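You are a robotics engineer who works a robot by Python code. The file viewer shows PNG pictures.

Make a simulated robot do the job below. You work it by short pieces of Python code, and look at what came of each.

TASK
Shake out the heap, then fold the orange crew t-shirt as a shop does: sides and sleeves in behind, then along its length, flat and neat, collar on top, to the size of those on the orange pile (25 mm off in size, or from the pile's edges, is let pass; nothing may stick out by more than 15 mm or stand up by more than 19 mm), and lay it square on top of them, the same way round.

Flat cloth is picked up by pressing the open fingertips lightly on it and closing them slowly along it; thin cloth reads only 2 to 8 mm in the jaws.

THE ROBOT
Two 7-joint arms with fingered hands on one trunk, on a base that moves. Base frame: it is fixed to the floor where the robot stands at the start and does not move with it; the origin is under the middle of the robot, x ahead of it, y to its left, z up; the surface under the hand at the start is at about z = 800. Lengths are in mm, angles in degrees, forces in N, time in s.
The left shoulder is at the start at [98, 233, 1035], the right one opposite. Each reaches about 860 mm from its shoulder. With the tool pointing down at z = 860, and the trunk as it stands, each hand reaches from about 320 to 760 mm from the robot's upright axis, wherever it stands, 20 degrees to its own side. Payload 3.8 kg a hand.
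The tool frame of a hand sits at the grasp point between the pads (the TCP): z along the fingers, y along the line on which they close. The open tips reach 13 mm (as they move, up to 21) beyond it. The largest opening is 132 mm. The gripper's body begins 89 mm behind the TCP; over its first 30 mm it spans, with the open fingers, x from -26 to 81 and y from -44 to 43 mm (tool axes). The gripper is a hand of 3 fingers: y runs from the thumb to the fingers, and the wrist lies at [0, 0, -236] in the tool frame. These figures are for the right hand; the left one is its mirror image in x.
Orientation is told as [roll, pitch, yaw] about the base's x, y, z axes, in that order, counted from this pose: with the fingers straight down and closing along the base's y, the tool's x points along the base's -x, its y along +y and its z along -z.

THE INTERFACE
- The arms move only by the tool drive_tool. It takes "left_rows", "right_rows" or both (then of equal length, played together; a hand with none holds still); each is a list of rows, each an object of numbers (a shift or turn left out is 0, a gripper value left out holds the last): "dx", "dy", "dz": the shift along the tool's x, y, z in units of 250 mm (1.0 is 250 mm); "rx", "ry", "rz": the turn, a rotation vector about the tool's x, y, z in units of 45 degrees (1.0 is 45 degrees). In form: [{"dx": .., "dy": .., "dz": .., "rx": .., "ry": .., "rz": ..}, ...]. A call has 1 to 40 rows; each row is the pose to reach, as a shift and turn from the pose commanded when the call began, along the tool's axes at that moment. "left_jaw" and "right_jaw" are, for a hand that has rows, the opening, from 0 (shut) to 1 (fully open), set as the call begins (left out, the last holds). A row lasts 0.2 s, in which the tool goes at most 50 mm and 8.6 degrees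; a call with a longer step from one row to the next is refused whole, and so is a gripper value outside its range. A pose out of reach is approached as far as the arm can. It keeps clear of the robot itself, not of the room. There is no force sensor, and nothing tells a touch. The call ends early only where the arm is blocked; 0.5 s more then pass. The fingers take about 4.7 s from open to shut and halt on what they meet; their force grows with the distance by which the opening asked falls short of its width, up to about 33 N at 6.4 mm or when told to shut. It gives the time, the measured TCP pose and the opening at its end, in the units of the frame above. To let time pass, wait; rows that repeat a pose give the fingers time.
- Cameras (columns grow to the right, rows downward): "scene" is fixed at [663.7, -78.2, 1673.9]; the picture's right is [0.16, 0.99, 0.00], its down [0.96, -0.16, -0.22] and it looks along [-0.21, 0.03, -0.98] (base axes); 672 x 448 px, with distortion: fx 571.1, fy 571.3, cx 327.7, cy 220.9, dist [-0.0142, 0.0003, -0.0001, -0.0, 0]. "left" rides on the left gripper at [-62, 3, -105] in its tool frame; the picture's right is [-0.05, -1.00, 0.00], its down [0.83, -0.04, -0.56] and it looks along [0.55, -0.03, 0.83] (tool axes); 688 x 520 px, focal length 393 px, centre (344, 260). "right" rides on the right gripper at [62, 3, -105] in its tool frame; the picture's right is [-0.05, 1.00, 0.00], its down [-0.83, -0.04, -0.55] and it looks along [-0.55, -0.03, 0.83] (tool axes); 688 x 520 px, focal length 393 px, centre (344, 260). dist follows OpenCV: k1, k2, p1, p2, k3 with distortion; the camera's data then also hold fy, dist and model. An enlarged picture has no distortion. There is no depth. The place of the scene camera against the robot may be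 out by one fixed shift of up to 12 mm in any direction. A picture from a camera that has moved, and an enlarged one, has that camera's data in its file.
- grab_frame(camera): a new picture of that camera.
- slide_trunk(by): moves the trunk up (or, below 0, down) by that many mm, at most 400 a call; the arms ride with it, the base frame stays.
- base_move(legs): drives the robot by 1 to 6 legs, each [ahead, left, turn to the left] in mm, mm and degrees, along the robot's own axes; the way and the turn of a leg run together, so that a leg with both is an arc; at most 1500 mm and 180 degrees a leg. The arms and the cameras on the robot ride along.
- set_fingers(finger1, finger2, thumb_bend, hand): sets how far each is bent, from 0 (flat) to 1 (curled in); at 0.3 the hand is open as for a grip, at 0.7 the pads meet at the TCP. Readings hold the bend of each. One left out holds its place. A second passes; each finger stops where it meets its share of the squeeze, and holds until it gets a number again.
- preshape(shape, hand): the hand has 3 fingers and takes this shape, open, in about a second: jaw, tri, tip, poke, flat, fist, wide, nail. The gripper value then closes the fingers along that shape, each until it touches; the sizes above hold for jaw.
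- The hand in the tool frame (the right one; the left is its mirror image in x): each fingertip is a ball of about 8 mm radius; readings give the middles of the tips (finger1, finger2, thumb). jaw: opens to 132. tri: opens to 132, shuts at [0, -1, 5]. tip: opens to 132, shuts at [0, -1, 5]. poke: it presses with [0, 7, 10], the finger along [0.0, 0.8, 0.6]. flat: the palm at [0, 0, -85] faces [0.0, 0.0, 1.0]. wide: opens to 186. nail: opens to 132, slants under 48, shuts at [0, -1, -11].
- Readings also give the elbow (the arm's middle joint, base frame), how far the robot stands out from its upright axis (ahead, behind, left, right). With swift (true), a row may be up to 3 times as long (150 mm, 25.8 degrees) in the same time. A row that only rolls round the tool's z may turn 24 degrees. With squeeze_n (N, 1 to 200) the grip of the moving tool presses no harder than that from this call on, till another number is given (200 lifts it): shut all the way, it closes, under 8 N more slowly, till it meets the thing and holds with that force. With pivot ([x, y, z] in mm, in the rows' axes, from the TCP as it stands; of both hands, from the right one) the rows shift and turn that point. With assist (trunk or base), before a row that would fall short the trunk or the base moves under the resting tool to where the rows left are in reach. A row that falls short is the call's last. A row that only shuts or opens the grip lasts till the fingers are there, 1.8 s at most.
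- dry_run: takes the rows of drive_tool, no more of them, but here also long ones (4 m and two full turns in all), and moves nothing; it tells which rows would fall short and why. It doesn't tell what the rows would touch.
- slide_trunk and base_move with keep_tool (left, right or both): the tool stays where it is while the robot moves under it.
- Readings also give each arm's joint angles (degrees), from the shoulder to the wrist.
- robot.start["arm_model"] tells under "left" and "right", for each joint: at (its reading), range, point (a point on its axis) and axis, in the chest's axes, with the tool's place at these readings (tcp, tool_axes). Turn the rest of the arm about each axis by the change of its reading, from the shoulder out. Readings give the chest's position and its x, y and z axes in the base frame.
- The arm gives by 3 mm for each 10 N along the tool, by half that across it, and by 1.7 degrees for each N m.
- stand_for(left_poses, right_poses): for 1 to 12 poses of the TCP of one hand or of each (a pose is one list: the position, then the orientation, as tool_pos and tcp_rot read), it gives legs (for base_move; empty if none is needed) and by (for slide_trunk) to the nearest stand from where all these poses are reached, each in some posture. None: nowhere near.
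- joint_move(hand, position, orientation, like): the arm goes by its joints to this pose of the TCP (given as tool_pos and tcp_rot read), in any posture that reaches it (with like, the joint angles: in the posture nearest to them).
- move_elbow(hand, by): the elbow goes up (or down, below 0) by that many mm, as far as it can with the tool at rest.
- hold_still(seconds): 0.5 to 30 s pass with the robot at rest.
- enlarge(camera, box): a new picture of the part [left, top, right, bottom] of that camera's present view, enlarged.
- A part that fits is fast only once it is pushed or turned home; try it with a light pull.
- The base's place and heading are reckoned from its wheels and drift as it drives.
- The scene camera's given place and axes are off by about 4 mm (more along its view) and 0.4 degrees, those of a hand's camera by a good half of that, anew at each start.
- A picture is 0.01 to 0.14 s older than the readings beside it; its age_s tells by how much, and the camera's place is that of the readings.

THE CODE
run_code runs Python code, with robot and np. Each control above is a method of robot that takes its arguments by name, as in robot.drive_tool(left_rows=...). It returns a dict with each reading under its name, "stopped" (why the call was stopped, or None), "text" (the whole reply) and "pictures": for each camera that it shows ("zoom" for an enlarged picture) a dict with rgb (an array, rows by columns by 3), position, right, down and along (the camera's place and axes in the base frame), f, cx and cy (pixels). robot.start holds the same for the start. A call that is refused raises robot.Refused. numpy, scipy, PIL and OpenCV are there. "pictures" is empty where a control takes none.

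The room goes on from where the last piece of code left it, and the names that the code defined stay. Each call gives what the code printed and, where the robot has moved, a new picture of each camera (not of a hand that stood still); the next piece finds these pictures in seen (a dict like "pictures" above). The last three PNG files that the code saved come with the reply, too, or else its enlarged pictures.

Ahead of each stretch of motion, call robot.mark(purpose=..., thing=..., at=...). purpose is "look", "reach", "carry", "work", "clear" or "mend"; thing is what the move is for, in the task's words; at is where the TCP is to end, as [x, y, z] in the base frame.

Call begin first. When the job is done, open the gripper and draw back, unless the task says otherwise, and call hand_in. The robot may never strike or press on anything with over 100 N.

Request:
begin()

```text
The code runs in /workdir/runs/start0.
time: 0.0
left_tool_pos: [454.1, 115.7, 996.6]
left_tcp_rot: [0.3, -0.4, -0.1]
left_gripper_width: 132.0
left_shape: jaw
left_bend: [0.3, 0.3, 0.3]
left_fingertips: [[-11.9, 74.0, 4.7], [11.4, 73.3, 5.6], [-0.5, -74.7, 4.3]]
left_joint angles: [133.1, 63.4, -65.9, 105.5, -66.5, 104.9, -13.5]
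left_elbow: [360.9, 386.0, 1146.1]
right_tool_pos: [388.7, -204.2, 995.7]
right_tcp_rot: [-0.1, -0.1, -0.2]
right_gripper_width: 132.0
right_shape: jaw
right_bend: [0.3, 0.3, 0.3]
right_fingertips: [[12.7, 74.4, 5.4], [-12.2, 73.6, 4.9], [-0.8, -74.5, 4.1]]
right_joint angles: [118.4, 78.6, -45.4, 121.6, -60.9, 111.8, 169.2]
right_elbow: [311.1, -464.8, 1109.1]
trunk travel left (down, up): [-325.0, 157.0]
robot x, y, heading: [-0.5, 2.0, -0.1]
stands out: [540.0, 280.0, 450.0, 530.0]
chest position: [51.1, -0.0, 1025.0]
chest axes: [[0.8578, 0.0, -0.514], [0.0, 1.0, 0.0], [0.514, 0.0, 0.8578]]
at 0 s; pictures: scene, right, left
```

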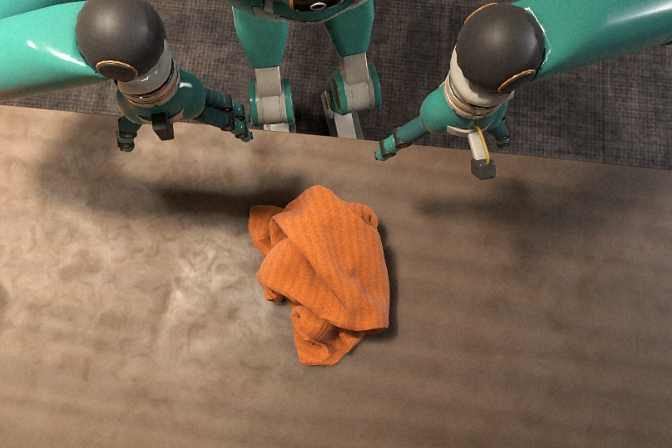

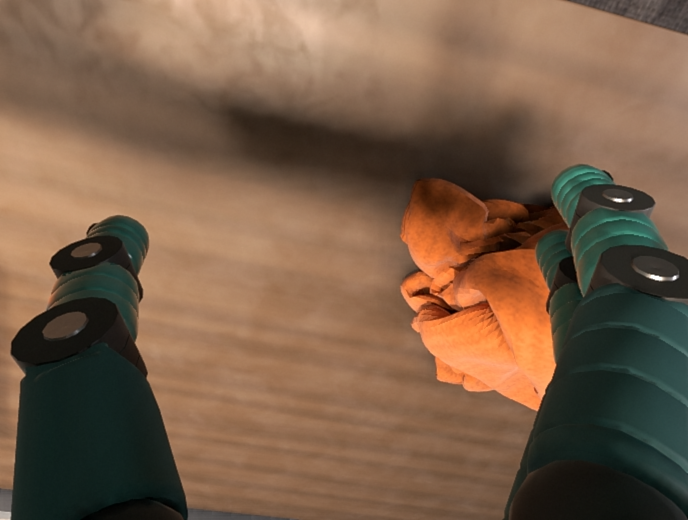

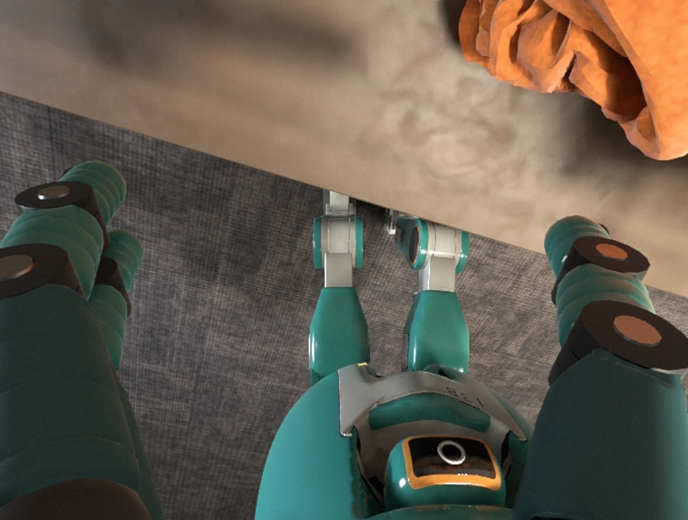

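```python
import numpy as np, json
s=robot.start
print(s.keys())
for k,v in s.items():
    if k not in('pictures','text'): print(k, v)
for c,p in s['pictures'].items():
    print(c,{k:v for k,v in p.items() if k!='rgb'})
r=robot.enlarge(camera='scene',box=[220,160,430,380])
print(r['text'])
```

```text
dict_keys(['stopped', 'text', 'time', 'left_tool_pos', 'left_tcp_rot', 'left_gripper_width', 'left_shape', 'left_bend', 'left_fingertips', 'left_joint angles', 'left_elbow', 'right_tool_pos', 'right_tcp_rot', 'right_gripper_width', 'right_shape', 'right_bend', 'right_fingertips', 'right_joint angles', 'right_elbow', 'trunk travel left (down, up)', 'robot x, y, heading', 'stands out', 'chest position', 'chest axes', 'pictures', 'arm_model'])
stopped None
time 0.0
left_tool_pos [454.1, 115.7, 996.6]
left_tcp_rot [0.3, -0.4, -0.1]
left_gripper_width 132.0
left_shape jaw
left_bend [0.3, 0.3, 0.3]
left_fingertips [[-11.9, 74.0, 4.7], [11.4, 73.3, 5.6], [-0.5, -74.7, 4.3]]
left_joint angles [133.1, 63.4, -65.9, 105.5, -66.5, 104.9, -13.5]
left_elbow [360.9, 386.0, 1146.1]
right_tool_pos [388.7, -204.2, 995.7]
right_tcp_rot [-0.1, -0.1, -0.2]
right_gripper_width 132.0
right_shape jaw
right_bend [0.3, 0.3, 0.3]
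right_fingertips [[12.7, 74.4, 5.4], [-12.2, 73.6, 4.9], [-0.8, -74.5, 4.1]]
right_joint angles [118.4, 78.6, -45.4, 121.6, -60.9, 111.8, 169.2]
right_elbow [311.1, -464.8, 1109.1]
trunk travel left (down, up) [-325.0, 157.0]
robot x, y, heading [-0.5, 2.0, -0.1]
stands out [540.0, 280.0, 450.0, 530.0]
chest position [51.1, -0.0, 1025.0]
chest axes [[0.8578, 0.0, -0.514], [0.0, 1.0, 0.0], [0.514, 0.0, 0.8578]]
arm_model {'left': {'at': [133.08, 63.37, -65.87, 105.51, -66.53, 104.92, -13.46], 'range': [[-66.0, 170.0], [-23.0, 147.0], [-147.0, 147.0], [2.0, 144.0], [-164.0, 164.0], [-115.0, 115.0], [-172.0, 172.0]], 'point': [[20.0, 173.9, 0.0], [34.9, 232.8, 32.8], [83.8, 285.9, 97.1], [203.9, 385.5, 262.8], [225.6, 305.0, 317.5], [237.6, 114.4, 384.5], [266.1, 114.7, 337.5]], 'axis': [[0.0, -0.9553, -0.2955], [-0.683, -0.2159, 0.6978], [-0.5057, -0.5496, -0.665], [0.8388, -0.1329, -0.528], [-0.0592, 0.9417, -0.3311], [0.8306, 0.2305, 0.507], [-0.5199, -0.0057, 0.8542]], 'slides': [False, False, False, False, False, False, False], 'tcp': [360.4, 115.8, 182.6], 'tool_axes': [[-0.8542, 0.0024, -0.5199], [-0.0009, 1.0, 0.0061], [0.5199, 0.0057, -0.8542]]}, 'right': {'at': [118.44, 78.55, -45.41, 121.6, -60.87, 111.8, 169.17], 'range': [[-66.0, 170.0], [-23.0, 147.0], [-147.0, 147.0], [2.0, 144.0], [-164.0, 164.0], [-115.0, 115.0], [-172.0, 172.0]], 'point': [[20.0, -173.9, 0.0], [37.9, -234.0, 28.8], [78.7, -308.6, 74.9], [180.2, -465.0, 205.6], [190.5, -388.3, 268.5], [182.9, -203.7, 351.1], [211.3, -203.8, 304.0]], 'axis': [[0.0, -0.9553, 0.2955], [0.4763, -0.2598, -0.84], [0.4214, -0.771, 0.4774], [-0.881, -0.2231, 0.4173], [-0.0375, 0.912, 0.4084], [-0.8409, 0.192, -0.5061], [0.5153, -0.0023, -0.857]], 'slides': [False, False, False, False, False, False, False], 'tcp': [304.7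, -204.3, 148.6], 'tool_axes': [[-0.857, 0.0043, -0.5153], [0.0049, 1.0, 0.0002], [0.5153, -0.0023, -0.857]]}}
scene {'position': array([ 663.7,  -78.2, 1673.9]), 'right': array([0.1603, 0.9871, 0.    ]), 'down': array([ 0.964 , -0.1565, -0.2151]), 'along': array([-0.2123,  0.0345, -0.9766]), 'f': 571.1, 'cx': 327.7, 'cy': 220.9, 'fy': 571.3, 'dist': array([-0.0142,  0.0003, -0.0001, -0.    ,  0.    ]), 'model': 'radial', 'age_s': 0.091}
right {'position': array([ 326.1, -200.7, 1100.7]), 'right': array([ 0.0557,  0.9984, -0.0015]), 'down': array([ 0.8298, -0.0455,  0.5563]), 'along': array([ 0.5553, -0.0322, -0.8311]), 'f': 392.8, 'cx': 344.0, 'cy': 260.0, 'age_s': 0.08}
left {'position': array([ 516. ,  118.2, 1100.9]), 'right': array([ 0.0502, -0.9988, -0.0059]), 'down': array([-0.8342, -0.0452,  0.5497]), 'along': array([-0.5492, -0.0227, -0.8353]), 'f': 392.8, 'cx': 344.0, 'cy': 260.0, 'age_s': 0.098}
2.03 times; it has an f, cx and cy of its own
at 0 s; pictures: 002_zoom.png
```

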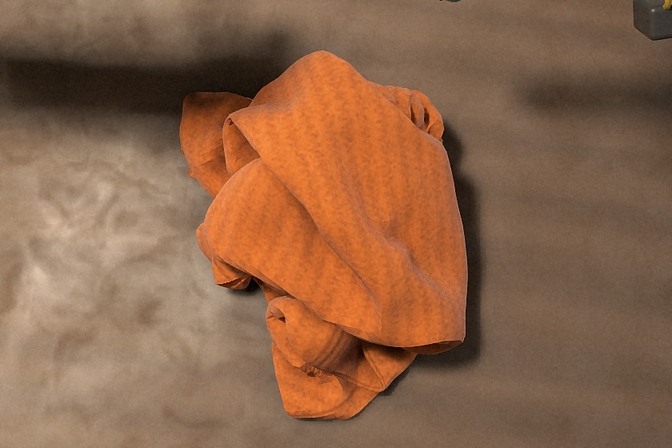

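```python
import cv2
from PIL import Image
from scipy.spatial.transform import Rotation as Rot, Slerp
def ray(p,u,v):
    f=p['f']; fy=p.get('fy',f)
    x=(u-p['cx'])/f; y=(v-p['cy'])/fy
    if 'dist' in p and p['dist'] is not None:
        K=np.array([[f,0,p['cx']],[0,fy,p['cy']],[0,0,1]])
        x,y=cv2.undistortPoints(np.array([[[u,v]]],float),K,np.array(p['dist'],float))[0,0]
    d=np.array(p['along'])+x*np.array(p['right'])+y*np.array(p['down'])
    return d/np.linalg.norm(d)
def bp(p,u,v,z=800):
    d=ray(p,u,v); o=np.array(p['position'])
    return o+d*(z-o[2])/d[2]
def proj(p,P):
    P=np.asarray(P,float); d=P-np.array(p['position'])
    zc=d@np.array(p['along']); x=(d@np.array(p['right']))/zc; y=(d@np.array(p['down']))/zc
    if 'dist' in p and p['dist'] is not None:
        k=p['dist']; r2=x*x+y*y; s=1+k[0]*r2+k[1]*r2*r2; x=x*s;y=y*s
    return np.stack([p['cx']+p['f']*x,p['cy']+p.get('fy',p['f'])*y],-1)
P0=robot.start['pictures']
np.set_printoptions(precision=1,suppress=True)
for uv in [(0,105),(300,133),(672,170),(0,447),(671,447),(320,185),(320,365),(250,215),(390,320)]:
    print('scene',uv,bp(P0['scene'],*uv))
for uv in [(0,490),(250,518),(565,0),(687,35),(0,0)]:
    print('right',uv,bp(P0['right'],*uv))
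for uv in [(0,92),(340,192),(687,302)]:
    print('left',uv,bp(P0['left'],*uv))
for c in ['right','left']:
    Image.fromarray(P0[c]['rgb']).resize((1376,1040)).save(c+'0.png')
```

```text
scene (0, 105) [ 194.  -549.4  800. ]
scene (300, 133) [322.4 -68.3 800. ]
scene (672, 170) [479.8 512.2 800. ]
scene (0, 447) [ 729.  -570.4  800. ]
scene (671, 447) [885.2 390.6 800. ]
scene (320, 185) [414.1 -50.  800. ]
scene (320, 365) [688.2 -93.7 800. ]
scene (250, 215) [ 444.8 -166.3  800. ]
scene (390, 320) [640.  21. 800.]
right (0, 490) [ 918.1 -757.4  800. ]
right (250, 518) [1028.5 -395.2  800. ]
right (565, 0) [335.5 -60.5 800. ]
right (687, 35) [359.7  25.4 800. ]
right (0, 0) [ 315.4 -420.7  800. ]
left (0, 92) [449.2 364.3 800. ]
left (340, 192) [384.9 116.7 800. ]
left (687, 302) [ 287.1 -228.1  800. ]
at 0 s; pictures: right0.png, left0.png
```

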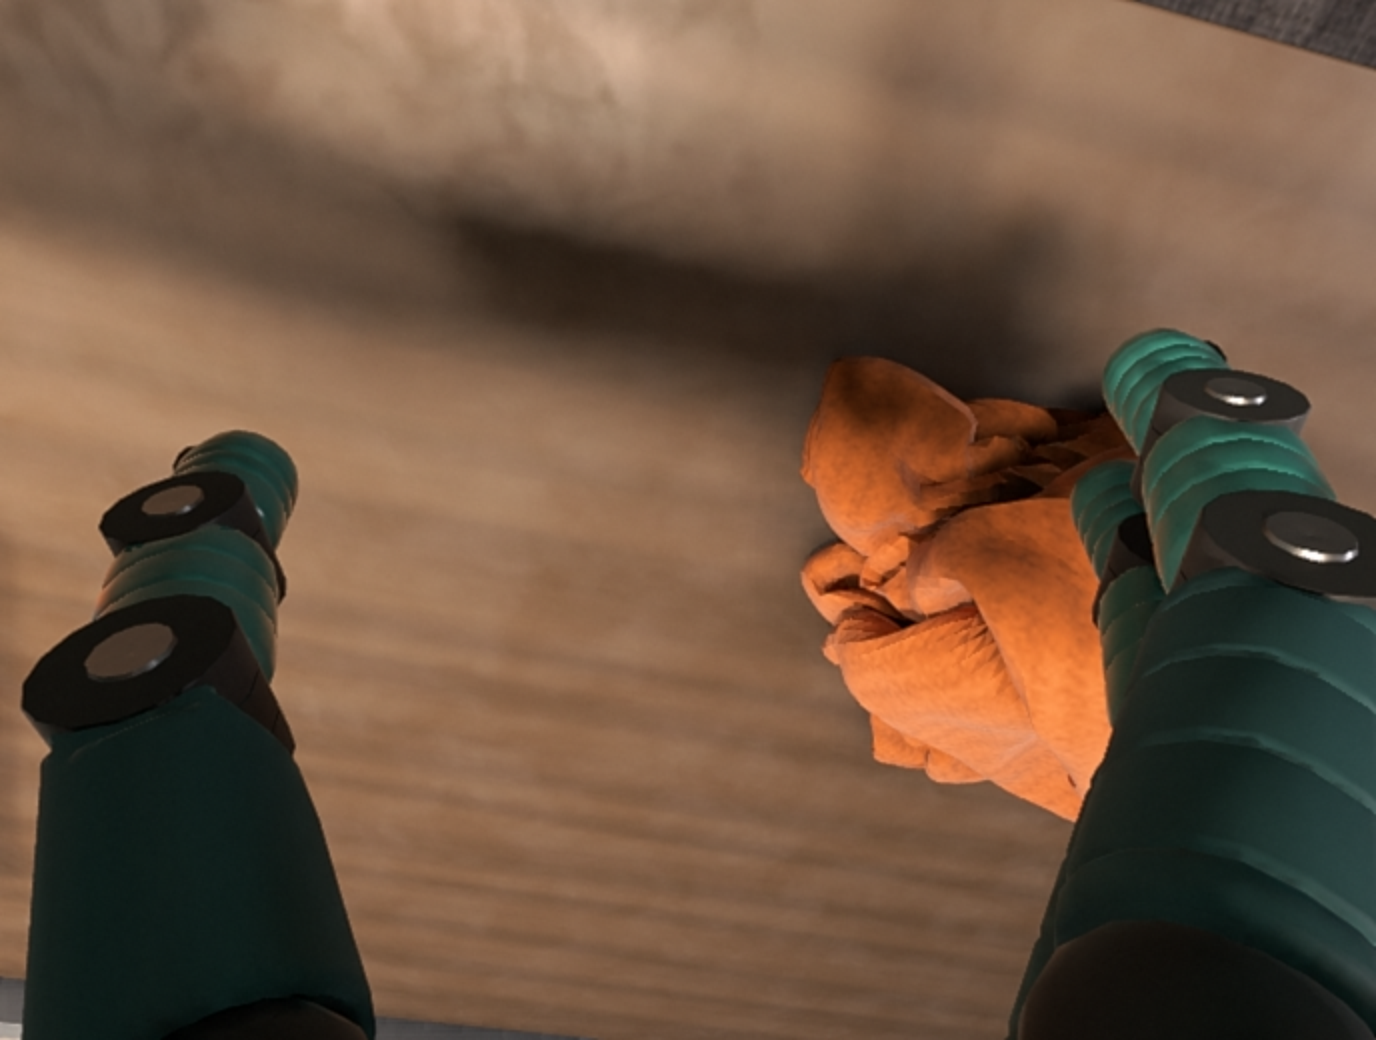

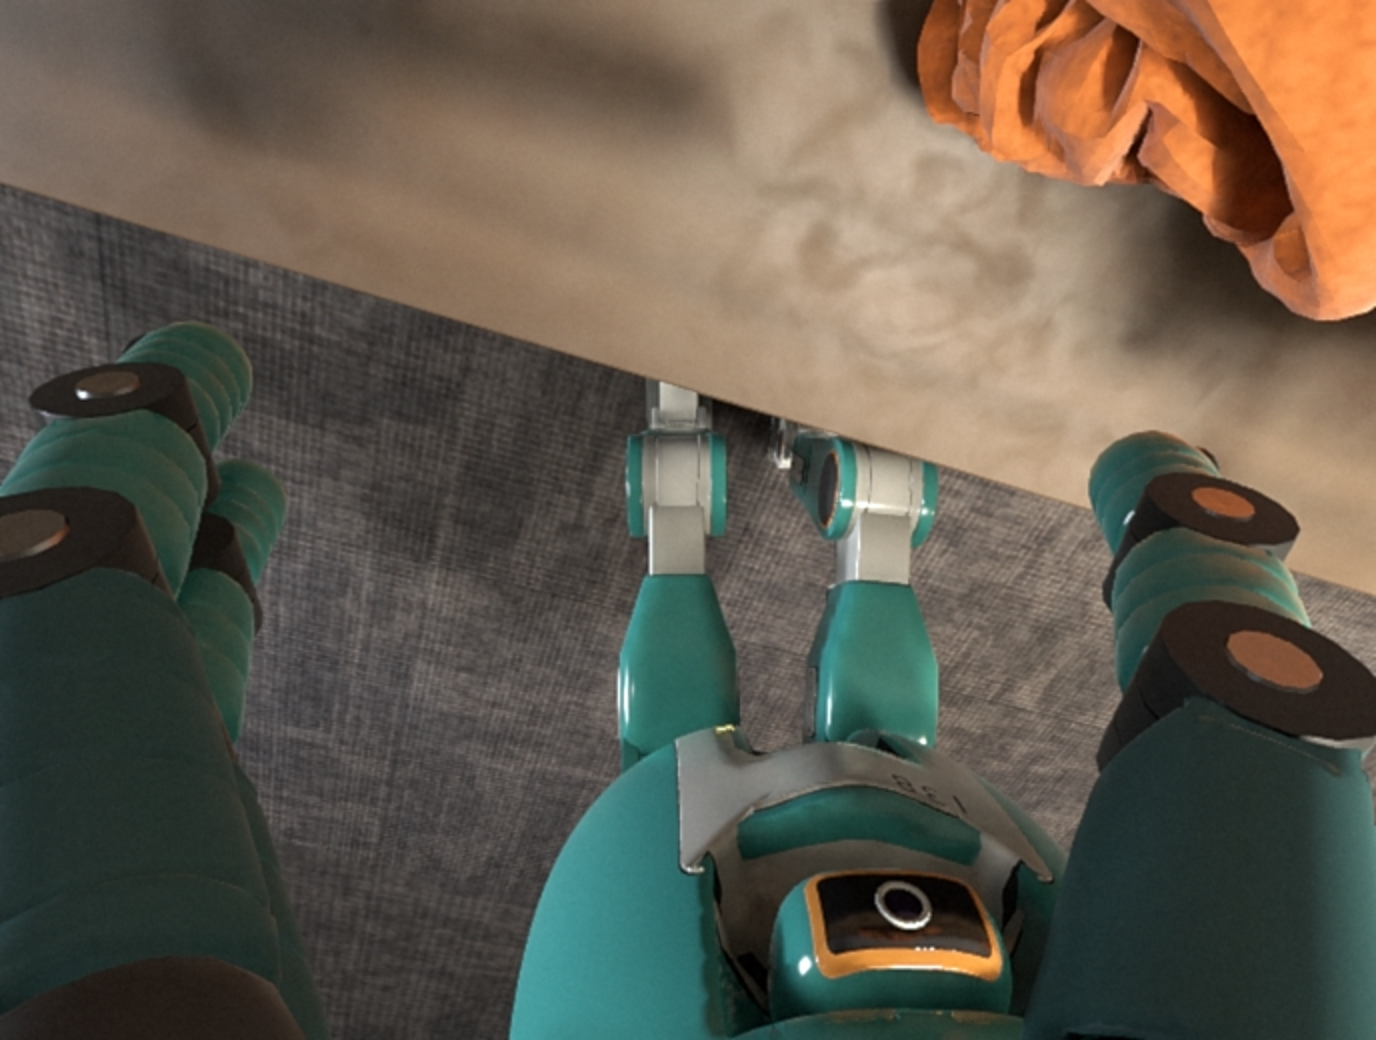

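```python
def zoom(cam,box,name=None):
    r=robot.enlarge(camera=cam,box=box); p=r['pictures']['zoom']
    if name: Image.fromarray(p['rgb']).save(name)
    return p
def mosaic(cam,box,nx,ny,name):
    l,t,r_,b=box; w=(r_-l)/nx; h=(b-t)/ny
    rows=[]
    for j in range(ny):
        row=[]
        for i in range(nx):
            p=zoom(cam,[l+i*w,t+j*h,l+(i+1)*w,t+(j+1)*h]); row.append(p['rgb'])
        rows.append(np.hstack(row))
    im=np.vstack(rows); Image.fromarray(im).save(name); return im
im=mosaic('scene',[210,165,434,165+225],2,3,'heap.png'); print(im.shape)
im=mosaic('right',[380,160,620,160+270],2,3,'heapR.png'); print(im.shape)
p=zoom('left',[440,0,688,188],'heapL.png')
```

```text
(1344, 1344, 3)
(1560, 1376, 3)
at 0 s; pictures: heap.png, heapR.png, heapL.png
```

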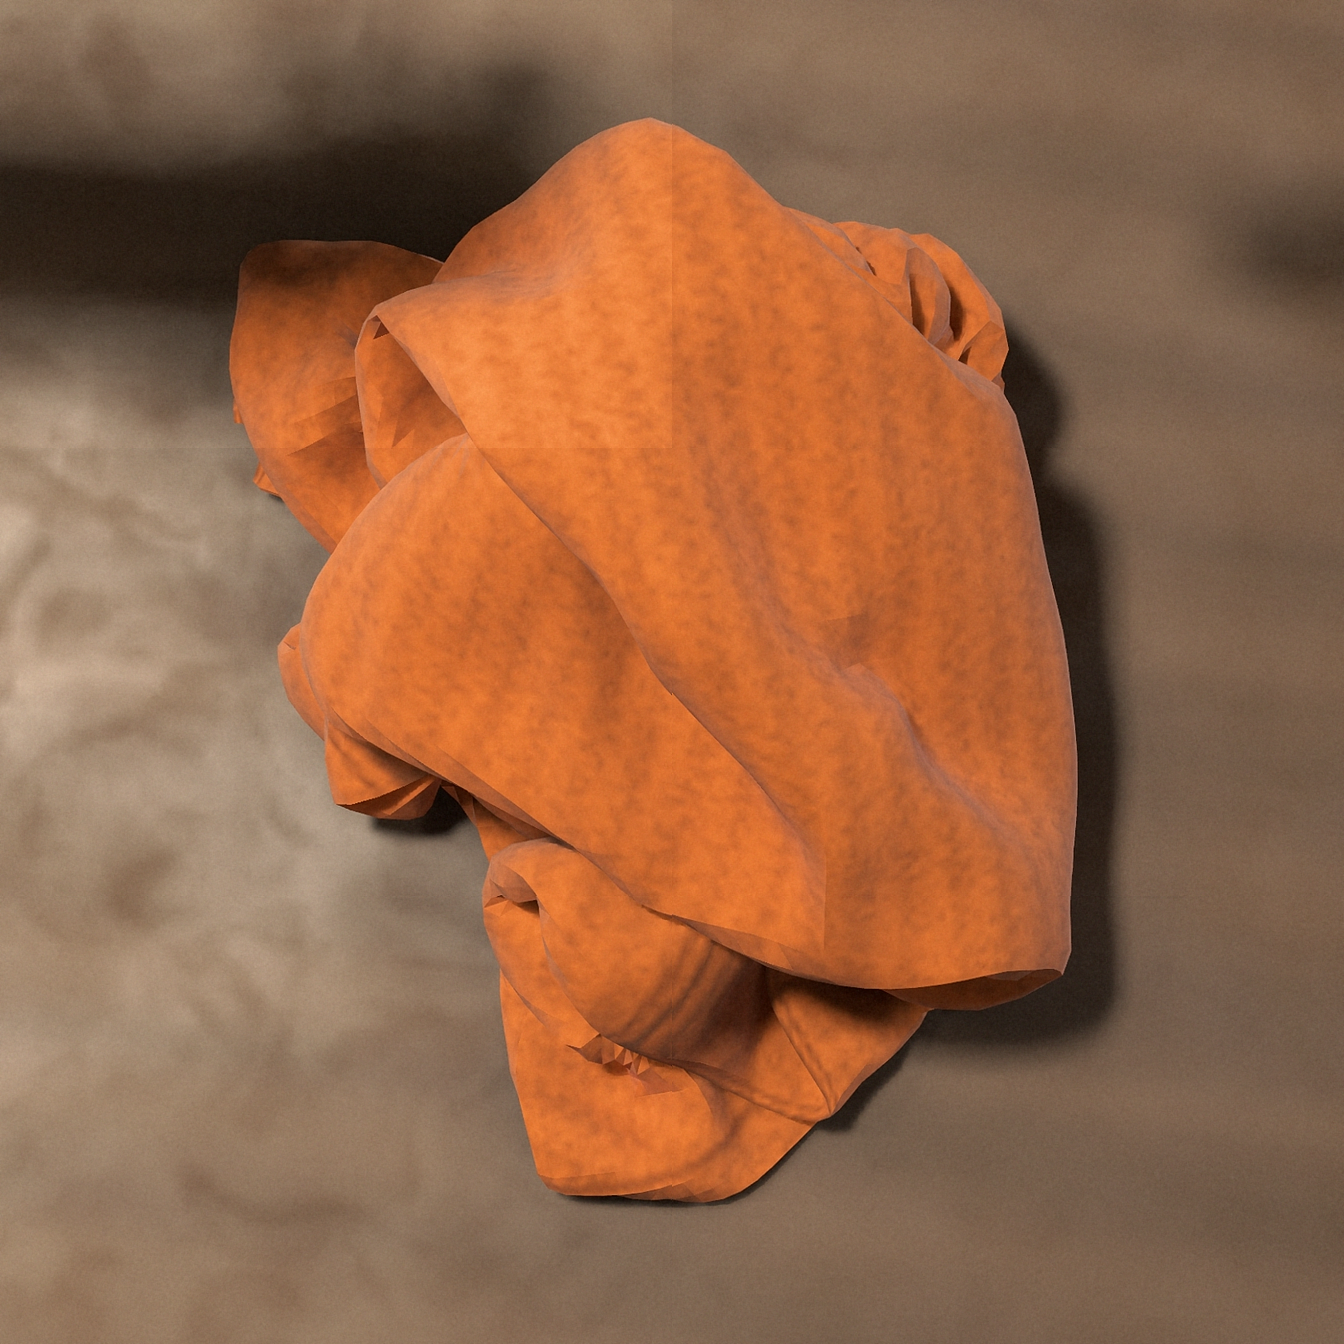

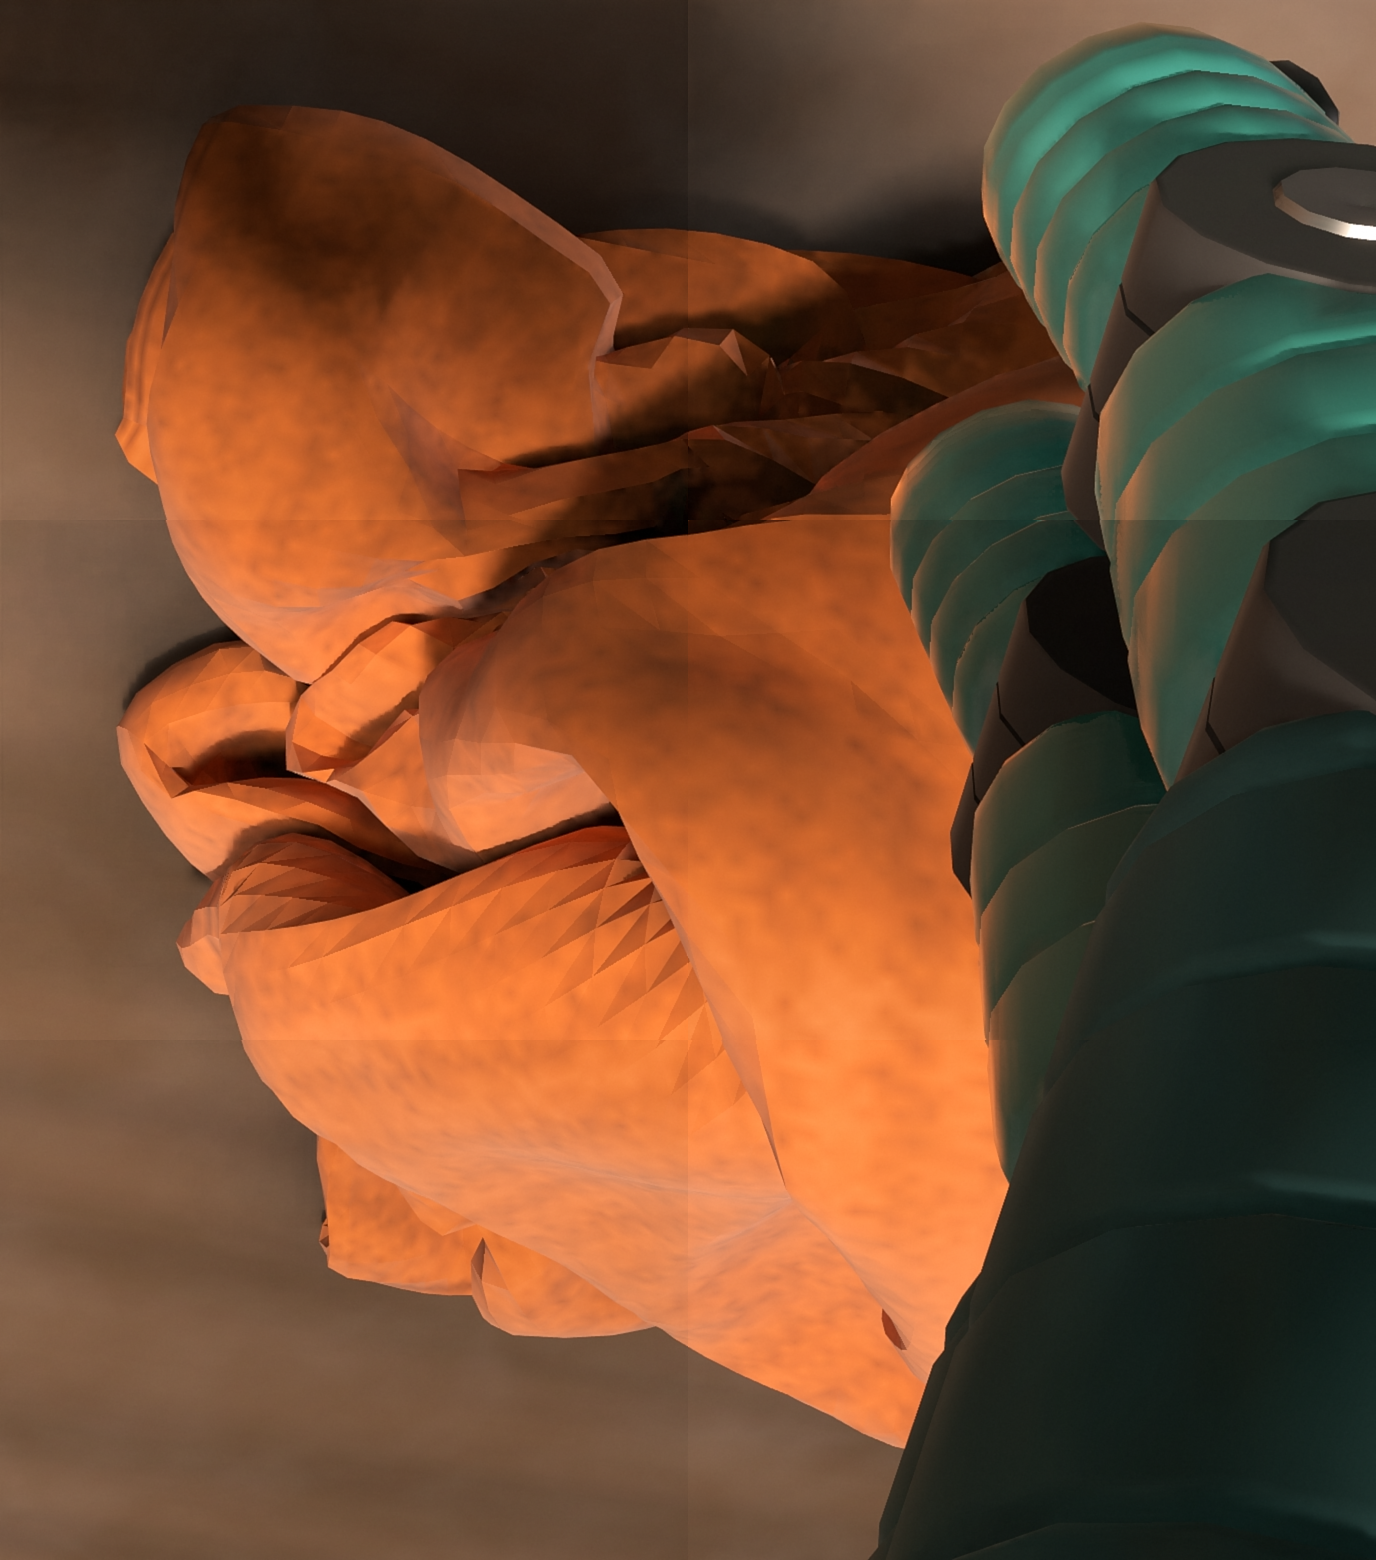

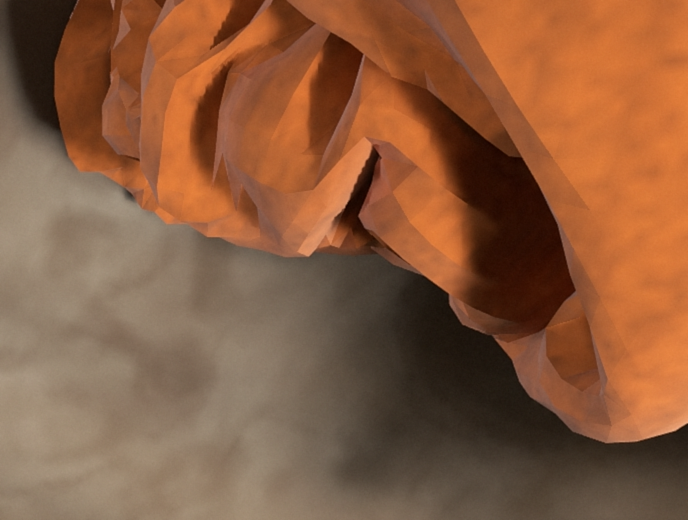

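```python
R0=np.diag([-1.,1,-1])
def RPY(r,p,y): return Rot.from_euler('xyz',[r,p,y],degrees=True).as_matrix()@R0
def toRPY(R): return Rot.from_matrix(R@R0).as_euler('xyz',degrees=True)
def tri(obs):
    A=np.zeros((3,3));b=np.zeros(3)
    for p,u,v in obs:
        d=ray(p,u,v);M=np.eye(3)-np.outer(d,d);A+=M;b+=M@np.array(p['position'])
    X=np.linalg.solve(A,b)
    return X,[float(np.linalg.norm(np.cross(ray(p,u,v),X-np.array(p['position'])))) for p,u,v in obs]
print('jointL',tri([(P0['scene'],361,90),(P0['left'],337,243)]))
print('jointR',tri([(P0['scene'],271,108),(P0['left'],440,250)]))
print('head',tri([(P0['scene'],319,6),(P0['left'],451,452)]))
print('heap tip',tri([(P0['scene'],318,185),(P0['left'],668,159)]))
print('heap ear',tri([(P0['scene'],251,206),(P0['right'],418,180)]))
AM=robot.start['arm_model']
def fk(h,q,all_=False):
    m=AM[h];R=np.eye(3);t=np.zeros(3);pts=[];axs=[]
    for i in range(7):
        a=np.array(m['axis'][i]);a=a/np.linalg.norm(a);p=np.array(m['point'][i])
        pts.append(R@p+t);axs.append(R@a)
        Ri=Rot.from_rotvec(a*np.radians(q[i]-m['at'][i])).as_matrix()
        t=R@(p-Ri@p)+t;R=R@Ri
    P=R@np.array(m['tcp'])+t;Rt=R@np.array(m['tool_axes']).T
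    return (P,Rt,np.array(pts),np.array(axs)) if all_ else (P,Rt)
last=robot.start
def chest(r=None):
    r=r or last
    return np.array(r['chest position']),np.array(r['chest axes']).T
c,C=chest()
for h in('left','right'):
    P,R,pts,ax=fk(h,last[h+'_joint angles'],True);print(h,C@P+c,toRPY(C@R));print(pts@C.T+c)
p=zoom('scene',[200,0,440,160],'legs.png')
import inspect
print([m for m in dir(robot) if not m.startswith('_')])
```

```text
jointL (array([ 25.7, 114.8, 280.1]), [0.9000664125433819, 0.9000664125434499])
jointR (array([  58.7, -122.3,  337. ]), [5.642207097480892, 5.642207097480933])
head (array([148.8,  -7. , 878.4]), [1.9229301867625543, 1.9229301867625783])
heap tip (array([448.4, -56.1, 897.7]), [6.576120173039665, 6.576120173039543])
heap ear (array([ 438.8, -156.8,  834.7]), [2.82338650181663, 2.8233865018165796])
left [454.1 115.9 996.4] [ 0.3 -0.4 -0.1]
[[  68.3  173.9 1014.7]
 [  97.9  232.8 1035.2]
 [ 172.9  285.9 1065.3]
 [ 361.   385.6 1145.7]
 [ 407.8  305.2 1181.5]
 [ 452.6  114.6 1232.8]
 [ 452.9  114.9 1177.8]]
right [ 389.  -204.6  995.8] [-0.1 -0.1 -0.3]
[[  68.3 -173.9 1014.7]
 [  98.4 -234.  1030.2]
 [ 157.  -308.7 1048.8]
 [ 311.1 -465.2 1108.7]
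 [ 352.4 -388.6 1157.3]
 [ 388.5 -204.  1232.1]
 [ 388.7 -204.1 1177.1]]
['Refused', 'start']
at 0 s; pictures: legs.png
```

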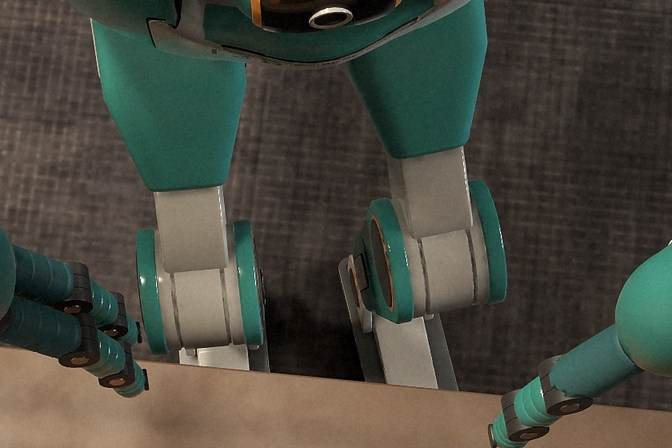

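```python
cmd={}
def sync(r,hands=('left','right')):
    global last
    last=r
    for h in hands: cmd[h]=(np.array(r[h+'_tool_pos'],float),RPY(*r[h+'_tcp_rot']))
sync(robot.start)
def ang(Ra,Rb): return np.degrees(Rot.from_matrix(Ra.T@Rb).magnitude())
def ease(s,k=1.0):
    return (1-k)*s+k*(s*s*(3-2*s))
def path(h,wps,n,k=0.7,smooth=True,w=None,start=None):
    """n poses through waypoints [(P,R)...] from commanded pose; corners rounded by pchip"""
    from scipy.interpolate import PchipInterpolator
    W=[start or cmd[h]]+[(np.array(p,float),R) for p,R in wps]
    if w is None:
        w=[max(np.linalg.norm(W[i+1][0]-W[i][0])/50,ang(W[i][1],W[i+1][1])/8.6,1e-3) for i in range(len(W)-1)]
    T=np.r_[0,np.cumsum(w)];T=T/T[-1]
    Ps=np.array([x[0] for x in W]);sl=Slerp(T,Rot.from_matrix(np.array([x[1] for x in W])))
    s=np.clip(ease(np.arange(1,n+1)/n,k),0,1)
    if smooth and len(W)>2: PP=PchipInterpolator(T,Ps)(s)
    else: PP=np.stack([np.interp(s,T,Ps[:,i]) for i in range(3)],1)
    RR=sl(s).as_matrix()
    return [(PP[i],RR[i]) for i in range(n)]
def steps(h,pl,start=None):
    W=[start or cmd[h]]+pl
    return max(np.linalg.norm(W[i+1][0]-W[i][0]) for i in range(len(pl))),max(ang(W[i][1],W[i+1][1]) for i in range(len(pl)))
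def rows(h,pl):
    P,R=cmd[h];out=[]
    for p,r in pl:
        d=R.T@(p-P)/250;v=np.degrees(Rot.from_matrix(R.T@r).as_rotvec())/45
        out.append(dict(dx=float(d[0]),dy=float(d[1]),dz=float(d[2]),rx=float(v[0]),ry=float(v[1]),rz=float(v[2])))
    return out
def show(r):
    print('t',r['time'],'stopped',r['stopped'])
    for h in('left','right'):
        print(' ',h,r[h+'_tool_pos'],r[h+'_tcp_rot'],'w',r[h+'_gripper_width'],'q',r[h+'_joint angles'])
def play(left=None,right=None,lj=None,rj=None,quiet=False,**kw):
    global last
    n=len(left or right);i=0
    while i<n:
        a={}
        for h,pl,j in(('left',left,lj),('right',right,rj)):
            if pl:
                a[h+'_rows']=rows(h,pl[i:i+40])
                if j is not None and i==0:a[h+'_jaw']=float(np.clip(j/132,0,1))
        r=robot.drive_tool(**a,**kw);last=r
        bad=False
        for h,pl in(('left',left),('right',right)):
            if pl:
                cmd[h]=pl[i:i+40][-1]
                e=np.linalg.norm(np.array(r[h+'_tool_pos'])-cmd[h][0]);ea=ang(RPY(*r[h+'_tcp_rot']),cmd[h][1])
                if e>8 or ea>4: bad=True;print('OFF',h,round(e,1),round(ea,1))
        if r['stopped'] or bad:
            print(r['text']);sync(r,[h for h,pl in(('left',left),('right',right)) if pl]);raise RuntimeError('stopped')
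        i+=40
    if not quiet: show(r)
    return r
def auto(L=None,Rr=None,v=45,wv=8.2,k=0.7,nmin=2,**kw):
    n=nmin
    while True:
        pl={h:(path(h,w,n,k,**kw) if w else None) for h,w in(('left',L),('right',Rr))}
        if all(steps(h,p)[0]<=v and steps(h,p)[1]<=wv for h,p in pl.items() if p): return pl['left'],pl['right']
        n+=1
def dry(left=None,right=None):
    a={}
    for h,pl in(('left',left),('right',right)):
        if pl:
            if len(pl)>40: pl=[pl[i] for i in np.linspace(0,len(pl)-1,40).round().astype(int)]
            a[h+'_rows']=rows(h,pl)
    r=robot.dry_run(**a);print(r['text']);return r
def ik(h,P,R,q0,ch=None,it=60):
    c,C=ch or chest();Pt=C.T@(np.array(P)-c);Rt=C.T@R
    q=np.array(q0,float);rg=np.array(AM[h]['range']);mid=rg.mean(1);half=(rg[:,1]-rg[:,0])/2
    for _ in range(it):
        p,r,pts,ax=fk(h,q,True)
        e=np.r_[Pt-p,200*Rot.from_matrix(Rt@r.T).as_rotvec()]
        J=np.vstack([np.cross(ax,p-pts).T,200*ax.T])
        u=(q-mid)/half
        Wt=np.ones(7)
        for _2 in range(2):
            Jw=J*Wt;Ji=(Wt[:,None]*Jw.T)@np.linalg.inv(Jw@Jw.T+25*np.eye(6))
            dq=Ji@e+(np.eye(7)-Ji@J)@(-0.03*u**5)
            blk=((q>=rg[:,1]-2.01)&(dq>0))|((q<=rg[:,0]+2.01)&(dq<0))
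            if not blk.any():break
            Wt[blk]=0
        dq=np.degrees(dq);dq*=min(1,12/max(1e-9,np.abs(dq).max()))
        q=np.clip(q+dq,rg[:,0]+2,rg[:,1]-2)
        if np.linalg.norm(e)<0.5 and np.abs(dq).max()<0.2:break
    p,r=fk(h,q)
    return q,np.linalg.norm(Pt-p),ang(r,Rt)
def tilt(R,axis,deg): 
    a=np.array(axis,float);return Rot.from_rotvec(a/np.linalg.norm(a)*np.radians(deg)).as_matrix()@R
TH=np.radians(-15.07);NN=np.array([np.cos(TH),np.sin(TH),0]);TT=np.array([-np.sin(TH),np.cos(TH),0]);ZZ=np.array([0,0,1.])
RL=tilt(RPY(0,0,-100),NN,18)
pl,pr=auto([([530,300,1080],RL)],[([590,-115,1020],RPY(0,0,25))])
print(len(pl));dry(pl,pr)
print(ik('left',[530,300,1080],RL,last['left_joint angles']),ik('right',[590,-115,1020],RPY(0,0,25),last['right_joint angles']))
```

```text
17
every row is in reach
left fingertips at the last pose, as now bent (base frame): [[601.0, 277.0, 1073.0], [605.0, 300.0, 1081.0], [457.0, 315.0, 1074.0]]
right fingertips at the last pose, as now bent (base frame): [[548.0, -53.0, 1015.0], [570.0, -43.0, 1015.0], [622.0, -183.0, 1016.0]]
(array([ 157.9,   73.3,  -98.6,   86.6,  -74.9,  112.3, -149.5]), np.float64(0.0022498031598776344), np.float64(0.0010353130183923134)) (array([138.6,  50.1, -76.2,  66.2, -73.4, 107.1, 114.7]), np.float64(0.0016282463751100837), np.float64(0.0007720477614169334))
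at 0 s; pictures: scene
```

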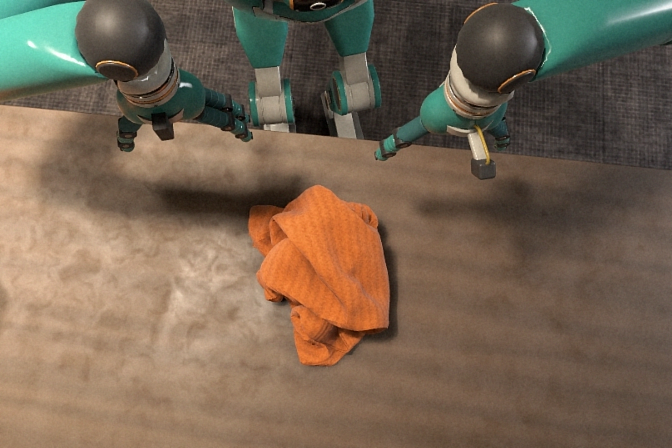

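```python
robot.mark(purpose='look',thing='orange pile',at=[530,300,1080])
r=play(pl,pr)
```

```text
t 3.8 stopped None
  left [530.6, 300.6, 1080.2] [1.5, 17.9, -99.6] w 132.0 q [152.6, 73.5, -90.5, 86.2, -77.7, 115.8, -148.8]
  right [590.0, -115.4, 1020.0] [-0.2, 0.3, 24.7] w 132.0 q [139.9, 50.1, -78.7, 65.8, -71.9, 106.3, 114.5]
at 4 s; pictures: scene, right, left
```

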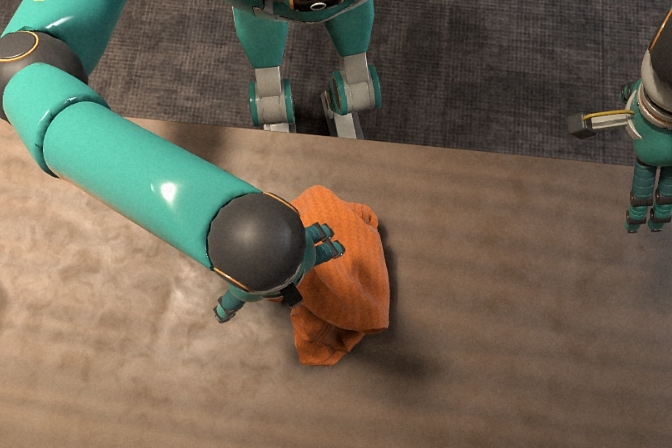

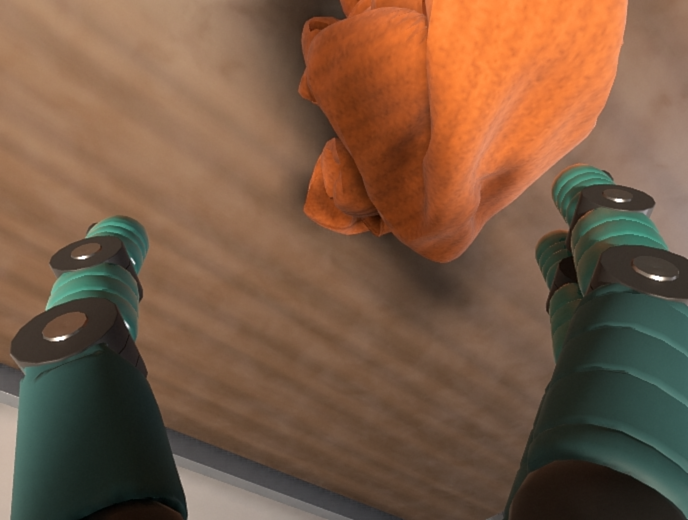

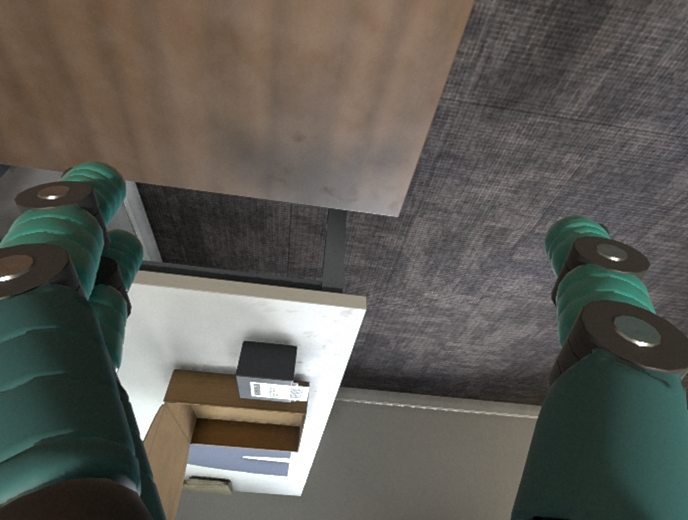

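```python
S1=dict(seen)
def nt(P): return np.array([np.dot(P,NN),np.dot(P,TT),P[2]])
def W(n,t,z): return n*NN+t*TT+z*ZZ
for uv in[(398,216),(0,164),(474,0)]:print(uv,nt(bp(S1['left'],*uv)))
for uv in[(0,365),(170,429),(400,518)]:print(uv,nt(bp(S1['right'],*uv)))
pz=zoom('right',[280,110,470,270],'a.png')
pz2=zoom('scene',[265,285,385,375],'b.png')
```

```text
(398, 216) [340.3 686.2 800. ]
(0, 164) [820.5 684.5 800. ]
(474, 0) [339.7 440.2 800. ]
(0, 365) [1093.8 -108.5  800. ]
(170, 429) [1092.6  108.2  800. ]
(400, 518) [1096.9  535.5  800. ]
at 4 s; pictures: a.png, b.png
```

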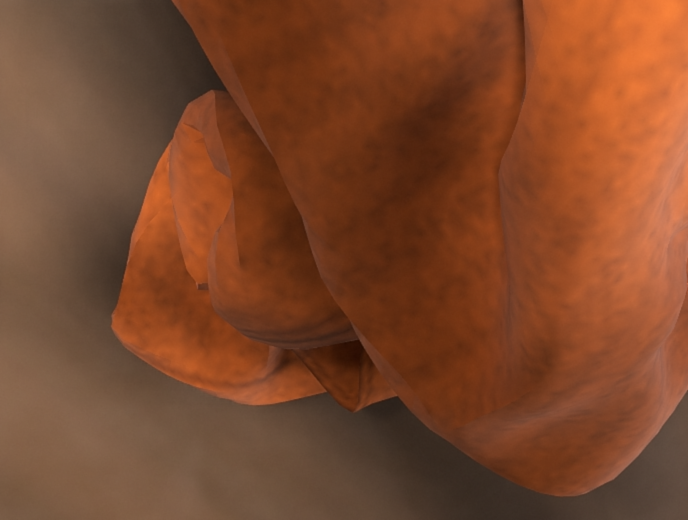

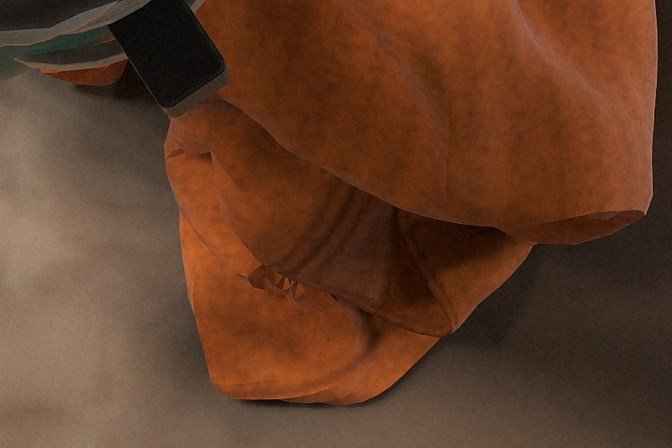

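```python
print('cuff corner',tri([(pz,355,411),(pz2,450,335)]))
print('seam end',tri([(pz,240,330),(pz2,278,270)]))
print('far corner',tri([(pz,112,322),(pz2,217,392)]))
print('lobe',tri([(pz,212,92),(pz2,170,122)]))
print('top far corner',tri([(pz,560,496),(pz2,647,212)]))
print('notch',tri([(pz,200,288),(pz2,238,276)]))
for uv in[(450,335),(278,270),(320,230),(400,280),(217,392)]: print(uv,bp(pz2,*uv,z=825))
```

```text
cuff corner (array([676.1, -50.7, 837.9]), [0.31145756514674744, 0.3114575651465687])
seam end (array([650.2, -94.4, 872.3]), [1.764912372998032, 1.7649123729980922])
far corner (array([ 681. , -118. ,  827.2]), [1.8682196097698367, 1.8682196097698864])
lobe (array([ 605.1, -118.3,  867.7]), [1.653684383725143, 1.653684383725101])
top far corner (array([656.9,   0.8, 872.8]), [8.3725408124791, 8.372540812478977])
notch (array([ 649.6, -105.3,  860.1]), [2.548814168938086, 2.5488141689380557])
(450, 335) [676.4 -50.5 825. ]
(278, 270) [650.1 -97.1 825. ]
(320, 230) [640.7 -83.2 825. ]
(400, 280) [658.6 -62.3 825. ]
(217, 392) [ 681.5 -120.   825. ]
at 4 s; pictures: none, as the robot has not moved
```

```python
def toolR(zdir,ydir):
    z=np.array(zdir,float);z/=np.linalg.norm(z);y=np.array(ydir,float);y=y-z*(y@z);y/=np.linalg.norm(y)
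    return np.stack([np.cross(y,z),y,z],1)
def simik(h,pl,q=None,ch=None,every=3):
    q=q if q is not None else last[h+'_joint angles']
    for i,(P,R) in enumerate(pl):
        q,e,ea=ik(h,P,R,q,ch,it=15)
        if i%every==0 or i==len(pl)-1: print(i,P,q.round(),round(e,1),round(ea,1))
    return q
G=np.array([663,-82,832.]);RG=RPY(0,0,-3)
a=path('right',[(G+[-5,0,75],RG),(G,RG)],9)
q=simik('right',a)
RH=tilt(RPY(0,0,20),[np.sin(np.radians(20)),-np.cos(np.radians(20)),0],80)
print(RH[:,2])
b=path('right',[(G+[-20,0,200],tilt(RG,[0,-1,0],10)),([580,-110,1560],RH)],22,start=a[-1])
q=simik('right',b,q)
RLa=tilt(RPY(0,0,75),NN,-38);print(RLa[:,2])
c_=path('left',[([520,340,1100],RPY(0,0,-10)),(W(520,560,1130),RLa)],34)
q=simik('left',c_)
dry(c_[:31],a+b)
```

```text
0 [ 598.8 -110.4 1013.1] [140.  49. -79.  64. -72. 105. 115.] 0.0 0.0
3 [643.2 -87.7 956.2] [136.  40. -84.  51. -74.  99. 124.] 0.0 0.0
6 [661.5 -82.  871.2] [129.  37. -87.  50. -76.  91. 133.] 0.0 0.0
8 [663. -82. 832.] [126.  37. -88.  51. -77.  87. 134.] 0.0 0.0
[ 0.9  0.3 -0.2]
0 [661.8 -82.  845. ] [127.  38. -88.  52. -77.  88. 135.] 0.0 0.0
3 [654.9 -82.  916.4] [134.  41. -87.  57. -76.  91. 138.] 0.0 0.0
6 [ 643.9  -82.  1023.9] [143.  43. -85.  57. -75.  97. 138.] 0.0 0.0
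9 [ 629.8  -83.7 1152. ] [154.  50. -82.  65. -80.  95. 138.] 0.0 0.0
12 [ 614.5  -89.3 1285.1] [163.  53. -78.  63. -86.  92. 132.] 0.0 0.0
15 [ 599.6  -97.3 1407.8] [ 166.   50.  -63.   55. -100.   91.  121.] 0.0 0.0
18 [ 587.3 -105.1 1504.6] [ 167.   41.  -36.   41. -125.   91.  106.] 0.0 0.0
21 [ 580. -110. 1560.] [ 166.   31.    0.   38. -159.   91.   92.] 7.6 1.4
[-0.2 -0.6 -0.8]
0 [ 529.4  300.6 1080.3] [ 158.   73.  -99.   86.  -75.  112. -148.] 0.0 0.0
3 [ 526.7  303.6 1082. ] [ 159.   73. -100.   85.  -73.  113. -140.] 0.0 0.0
6 [ 523.8  308.7 1084.6] [ 160.   74. -102.   82.  -70.  113. -128.] 0.0 0.0
9 [ 521.5  316.  1088.3] [ 161.   75. -104.   79.  -67.  113. -114.] 0.0 0.0
12 [ 520.3  325.2 1092.8] [ 161.   76. -104.   77.  -65.  113.  -97.] 0.0 0.0
15 [ 520.   336.2 1098.1] [ 160.   79. -101.   75.  -64.  113.  -78.] 0.0 0.0
18 [ 524.5  348.4 1104. ] [ 166.   75. -117.   64.  -54.  112.  -67.] 0.0 0.0
21 [ 544.7  362.  1110.3] [ 168.   60. -145.   41.  -22.  112.  -71.] 51.8 10.0
24 [ 574.3  375.9 1116.7] [ 153.   56. -144.   13.  -14.  113.  -59.] 53.1 18.0
27 [ 605.4  388.7 1122.5] [ 157.   63. -145.   25.   -9.  112.  -41.] 37.2 14.4
30 [ 631.4  399.1 1127.1] [ 149.   61. -142.   12.   -8.  113.  -29.] 31.3 18.0
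33 [ 647.7  405.5 1130. ] [ 148.   68. -116.   22.  -27.  108.  -17.] 49.6 17.7
left hand would fall short: row 23, 24, 25, 26, 27, 28, 29, 30, 31 (row 23: joint 3, 6 at its end (1 is at the shoulder); short by 10.0 mm and 6.0 degrees; no clear posture reaches the last pose from here; it does with the base 141.0 mm ahead and 141.0 to the left; with assist the robot looks for a place from which the rows are in reach)
right hand would fall short: row 31 (row 31: joint 1, 5 at its end (1 is at the shoulder); short by 9.0 mm and 1.0 degrees; the last pose is in reach with the trunk moved by 100.0 mm; with assist the robot looks for a place from which the rows are in reach)
left fingertips at the last pose, as now bent (base frame): [[566.0, 433.0, 1113.0], [558.0, 415.0, 1127.0], [700.0, 369.0, 1127.0]]
right fingertips at the last pose, as now bent (base frame): [[558.0, -39.0, 1547.0], [562.0, -38.0, 1571.0], [610.0, -179.0, 1559.0]]
at 4 s; pictures: scene
```

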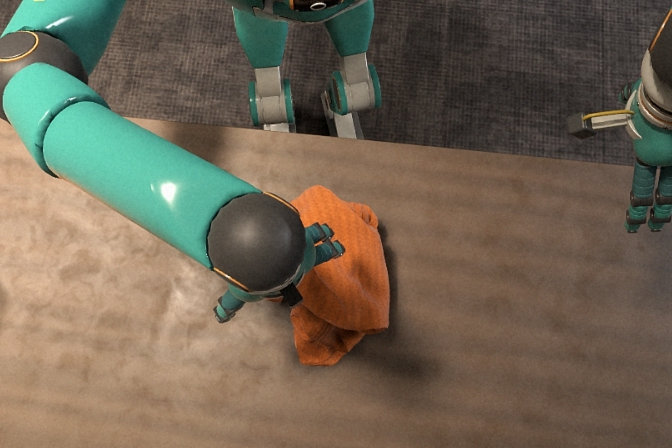

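```python
robot.mark(purpose='reach',thing='orange crew t-shirt (sleeve in the heap)',at=G.tolist())
cl=path('left',[([470,330,1040],RPY(0,0,-15))],12,k=0.5)
a=path('right',[(G+[-5,0,75],RG),(G,RG)],12)
print(steps('left',cl),steps('right',a))
r=play(cl,a,rj=80)
print(r['right_fingertips'])
g=robot.grab_frame(camera='right');Image.fromarray(g['pictures']['right']['rgb']).save('a.png')
r=play(None,[a[-1]]*14,rj=0)
print(r['right_fingertips'],r['right_bend'])
```

```text
(np.float64(8.090478541593104), np.float64(8.96331636244935)) (np.float64(22.584549600585213), np.float64(4.571311650973578))
Traceback (most recent call last):
  File "code10", line 6, in <module>
    r=play(cl,a,rj=80)
  File "code5", line 46, in play
    r=robot.drive_tool(**a,**kw);last=r
Refused: row 5 steps farther than a row can; nothing moved
at 4 s; pictures: scene
```

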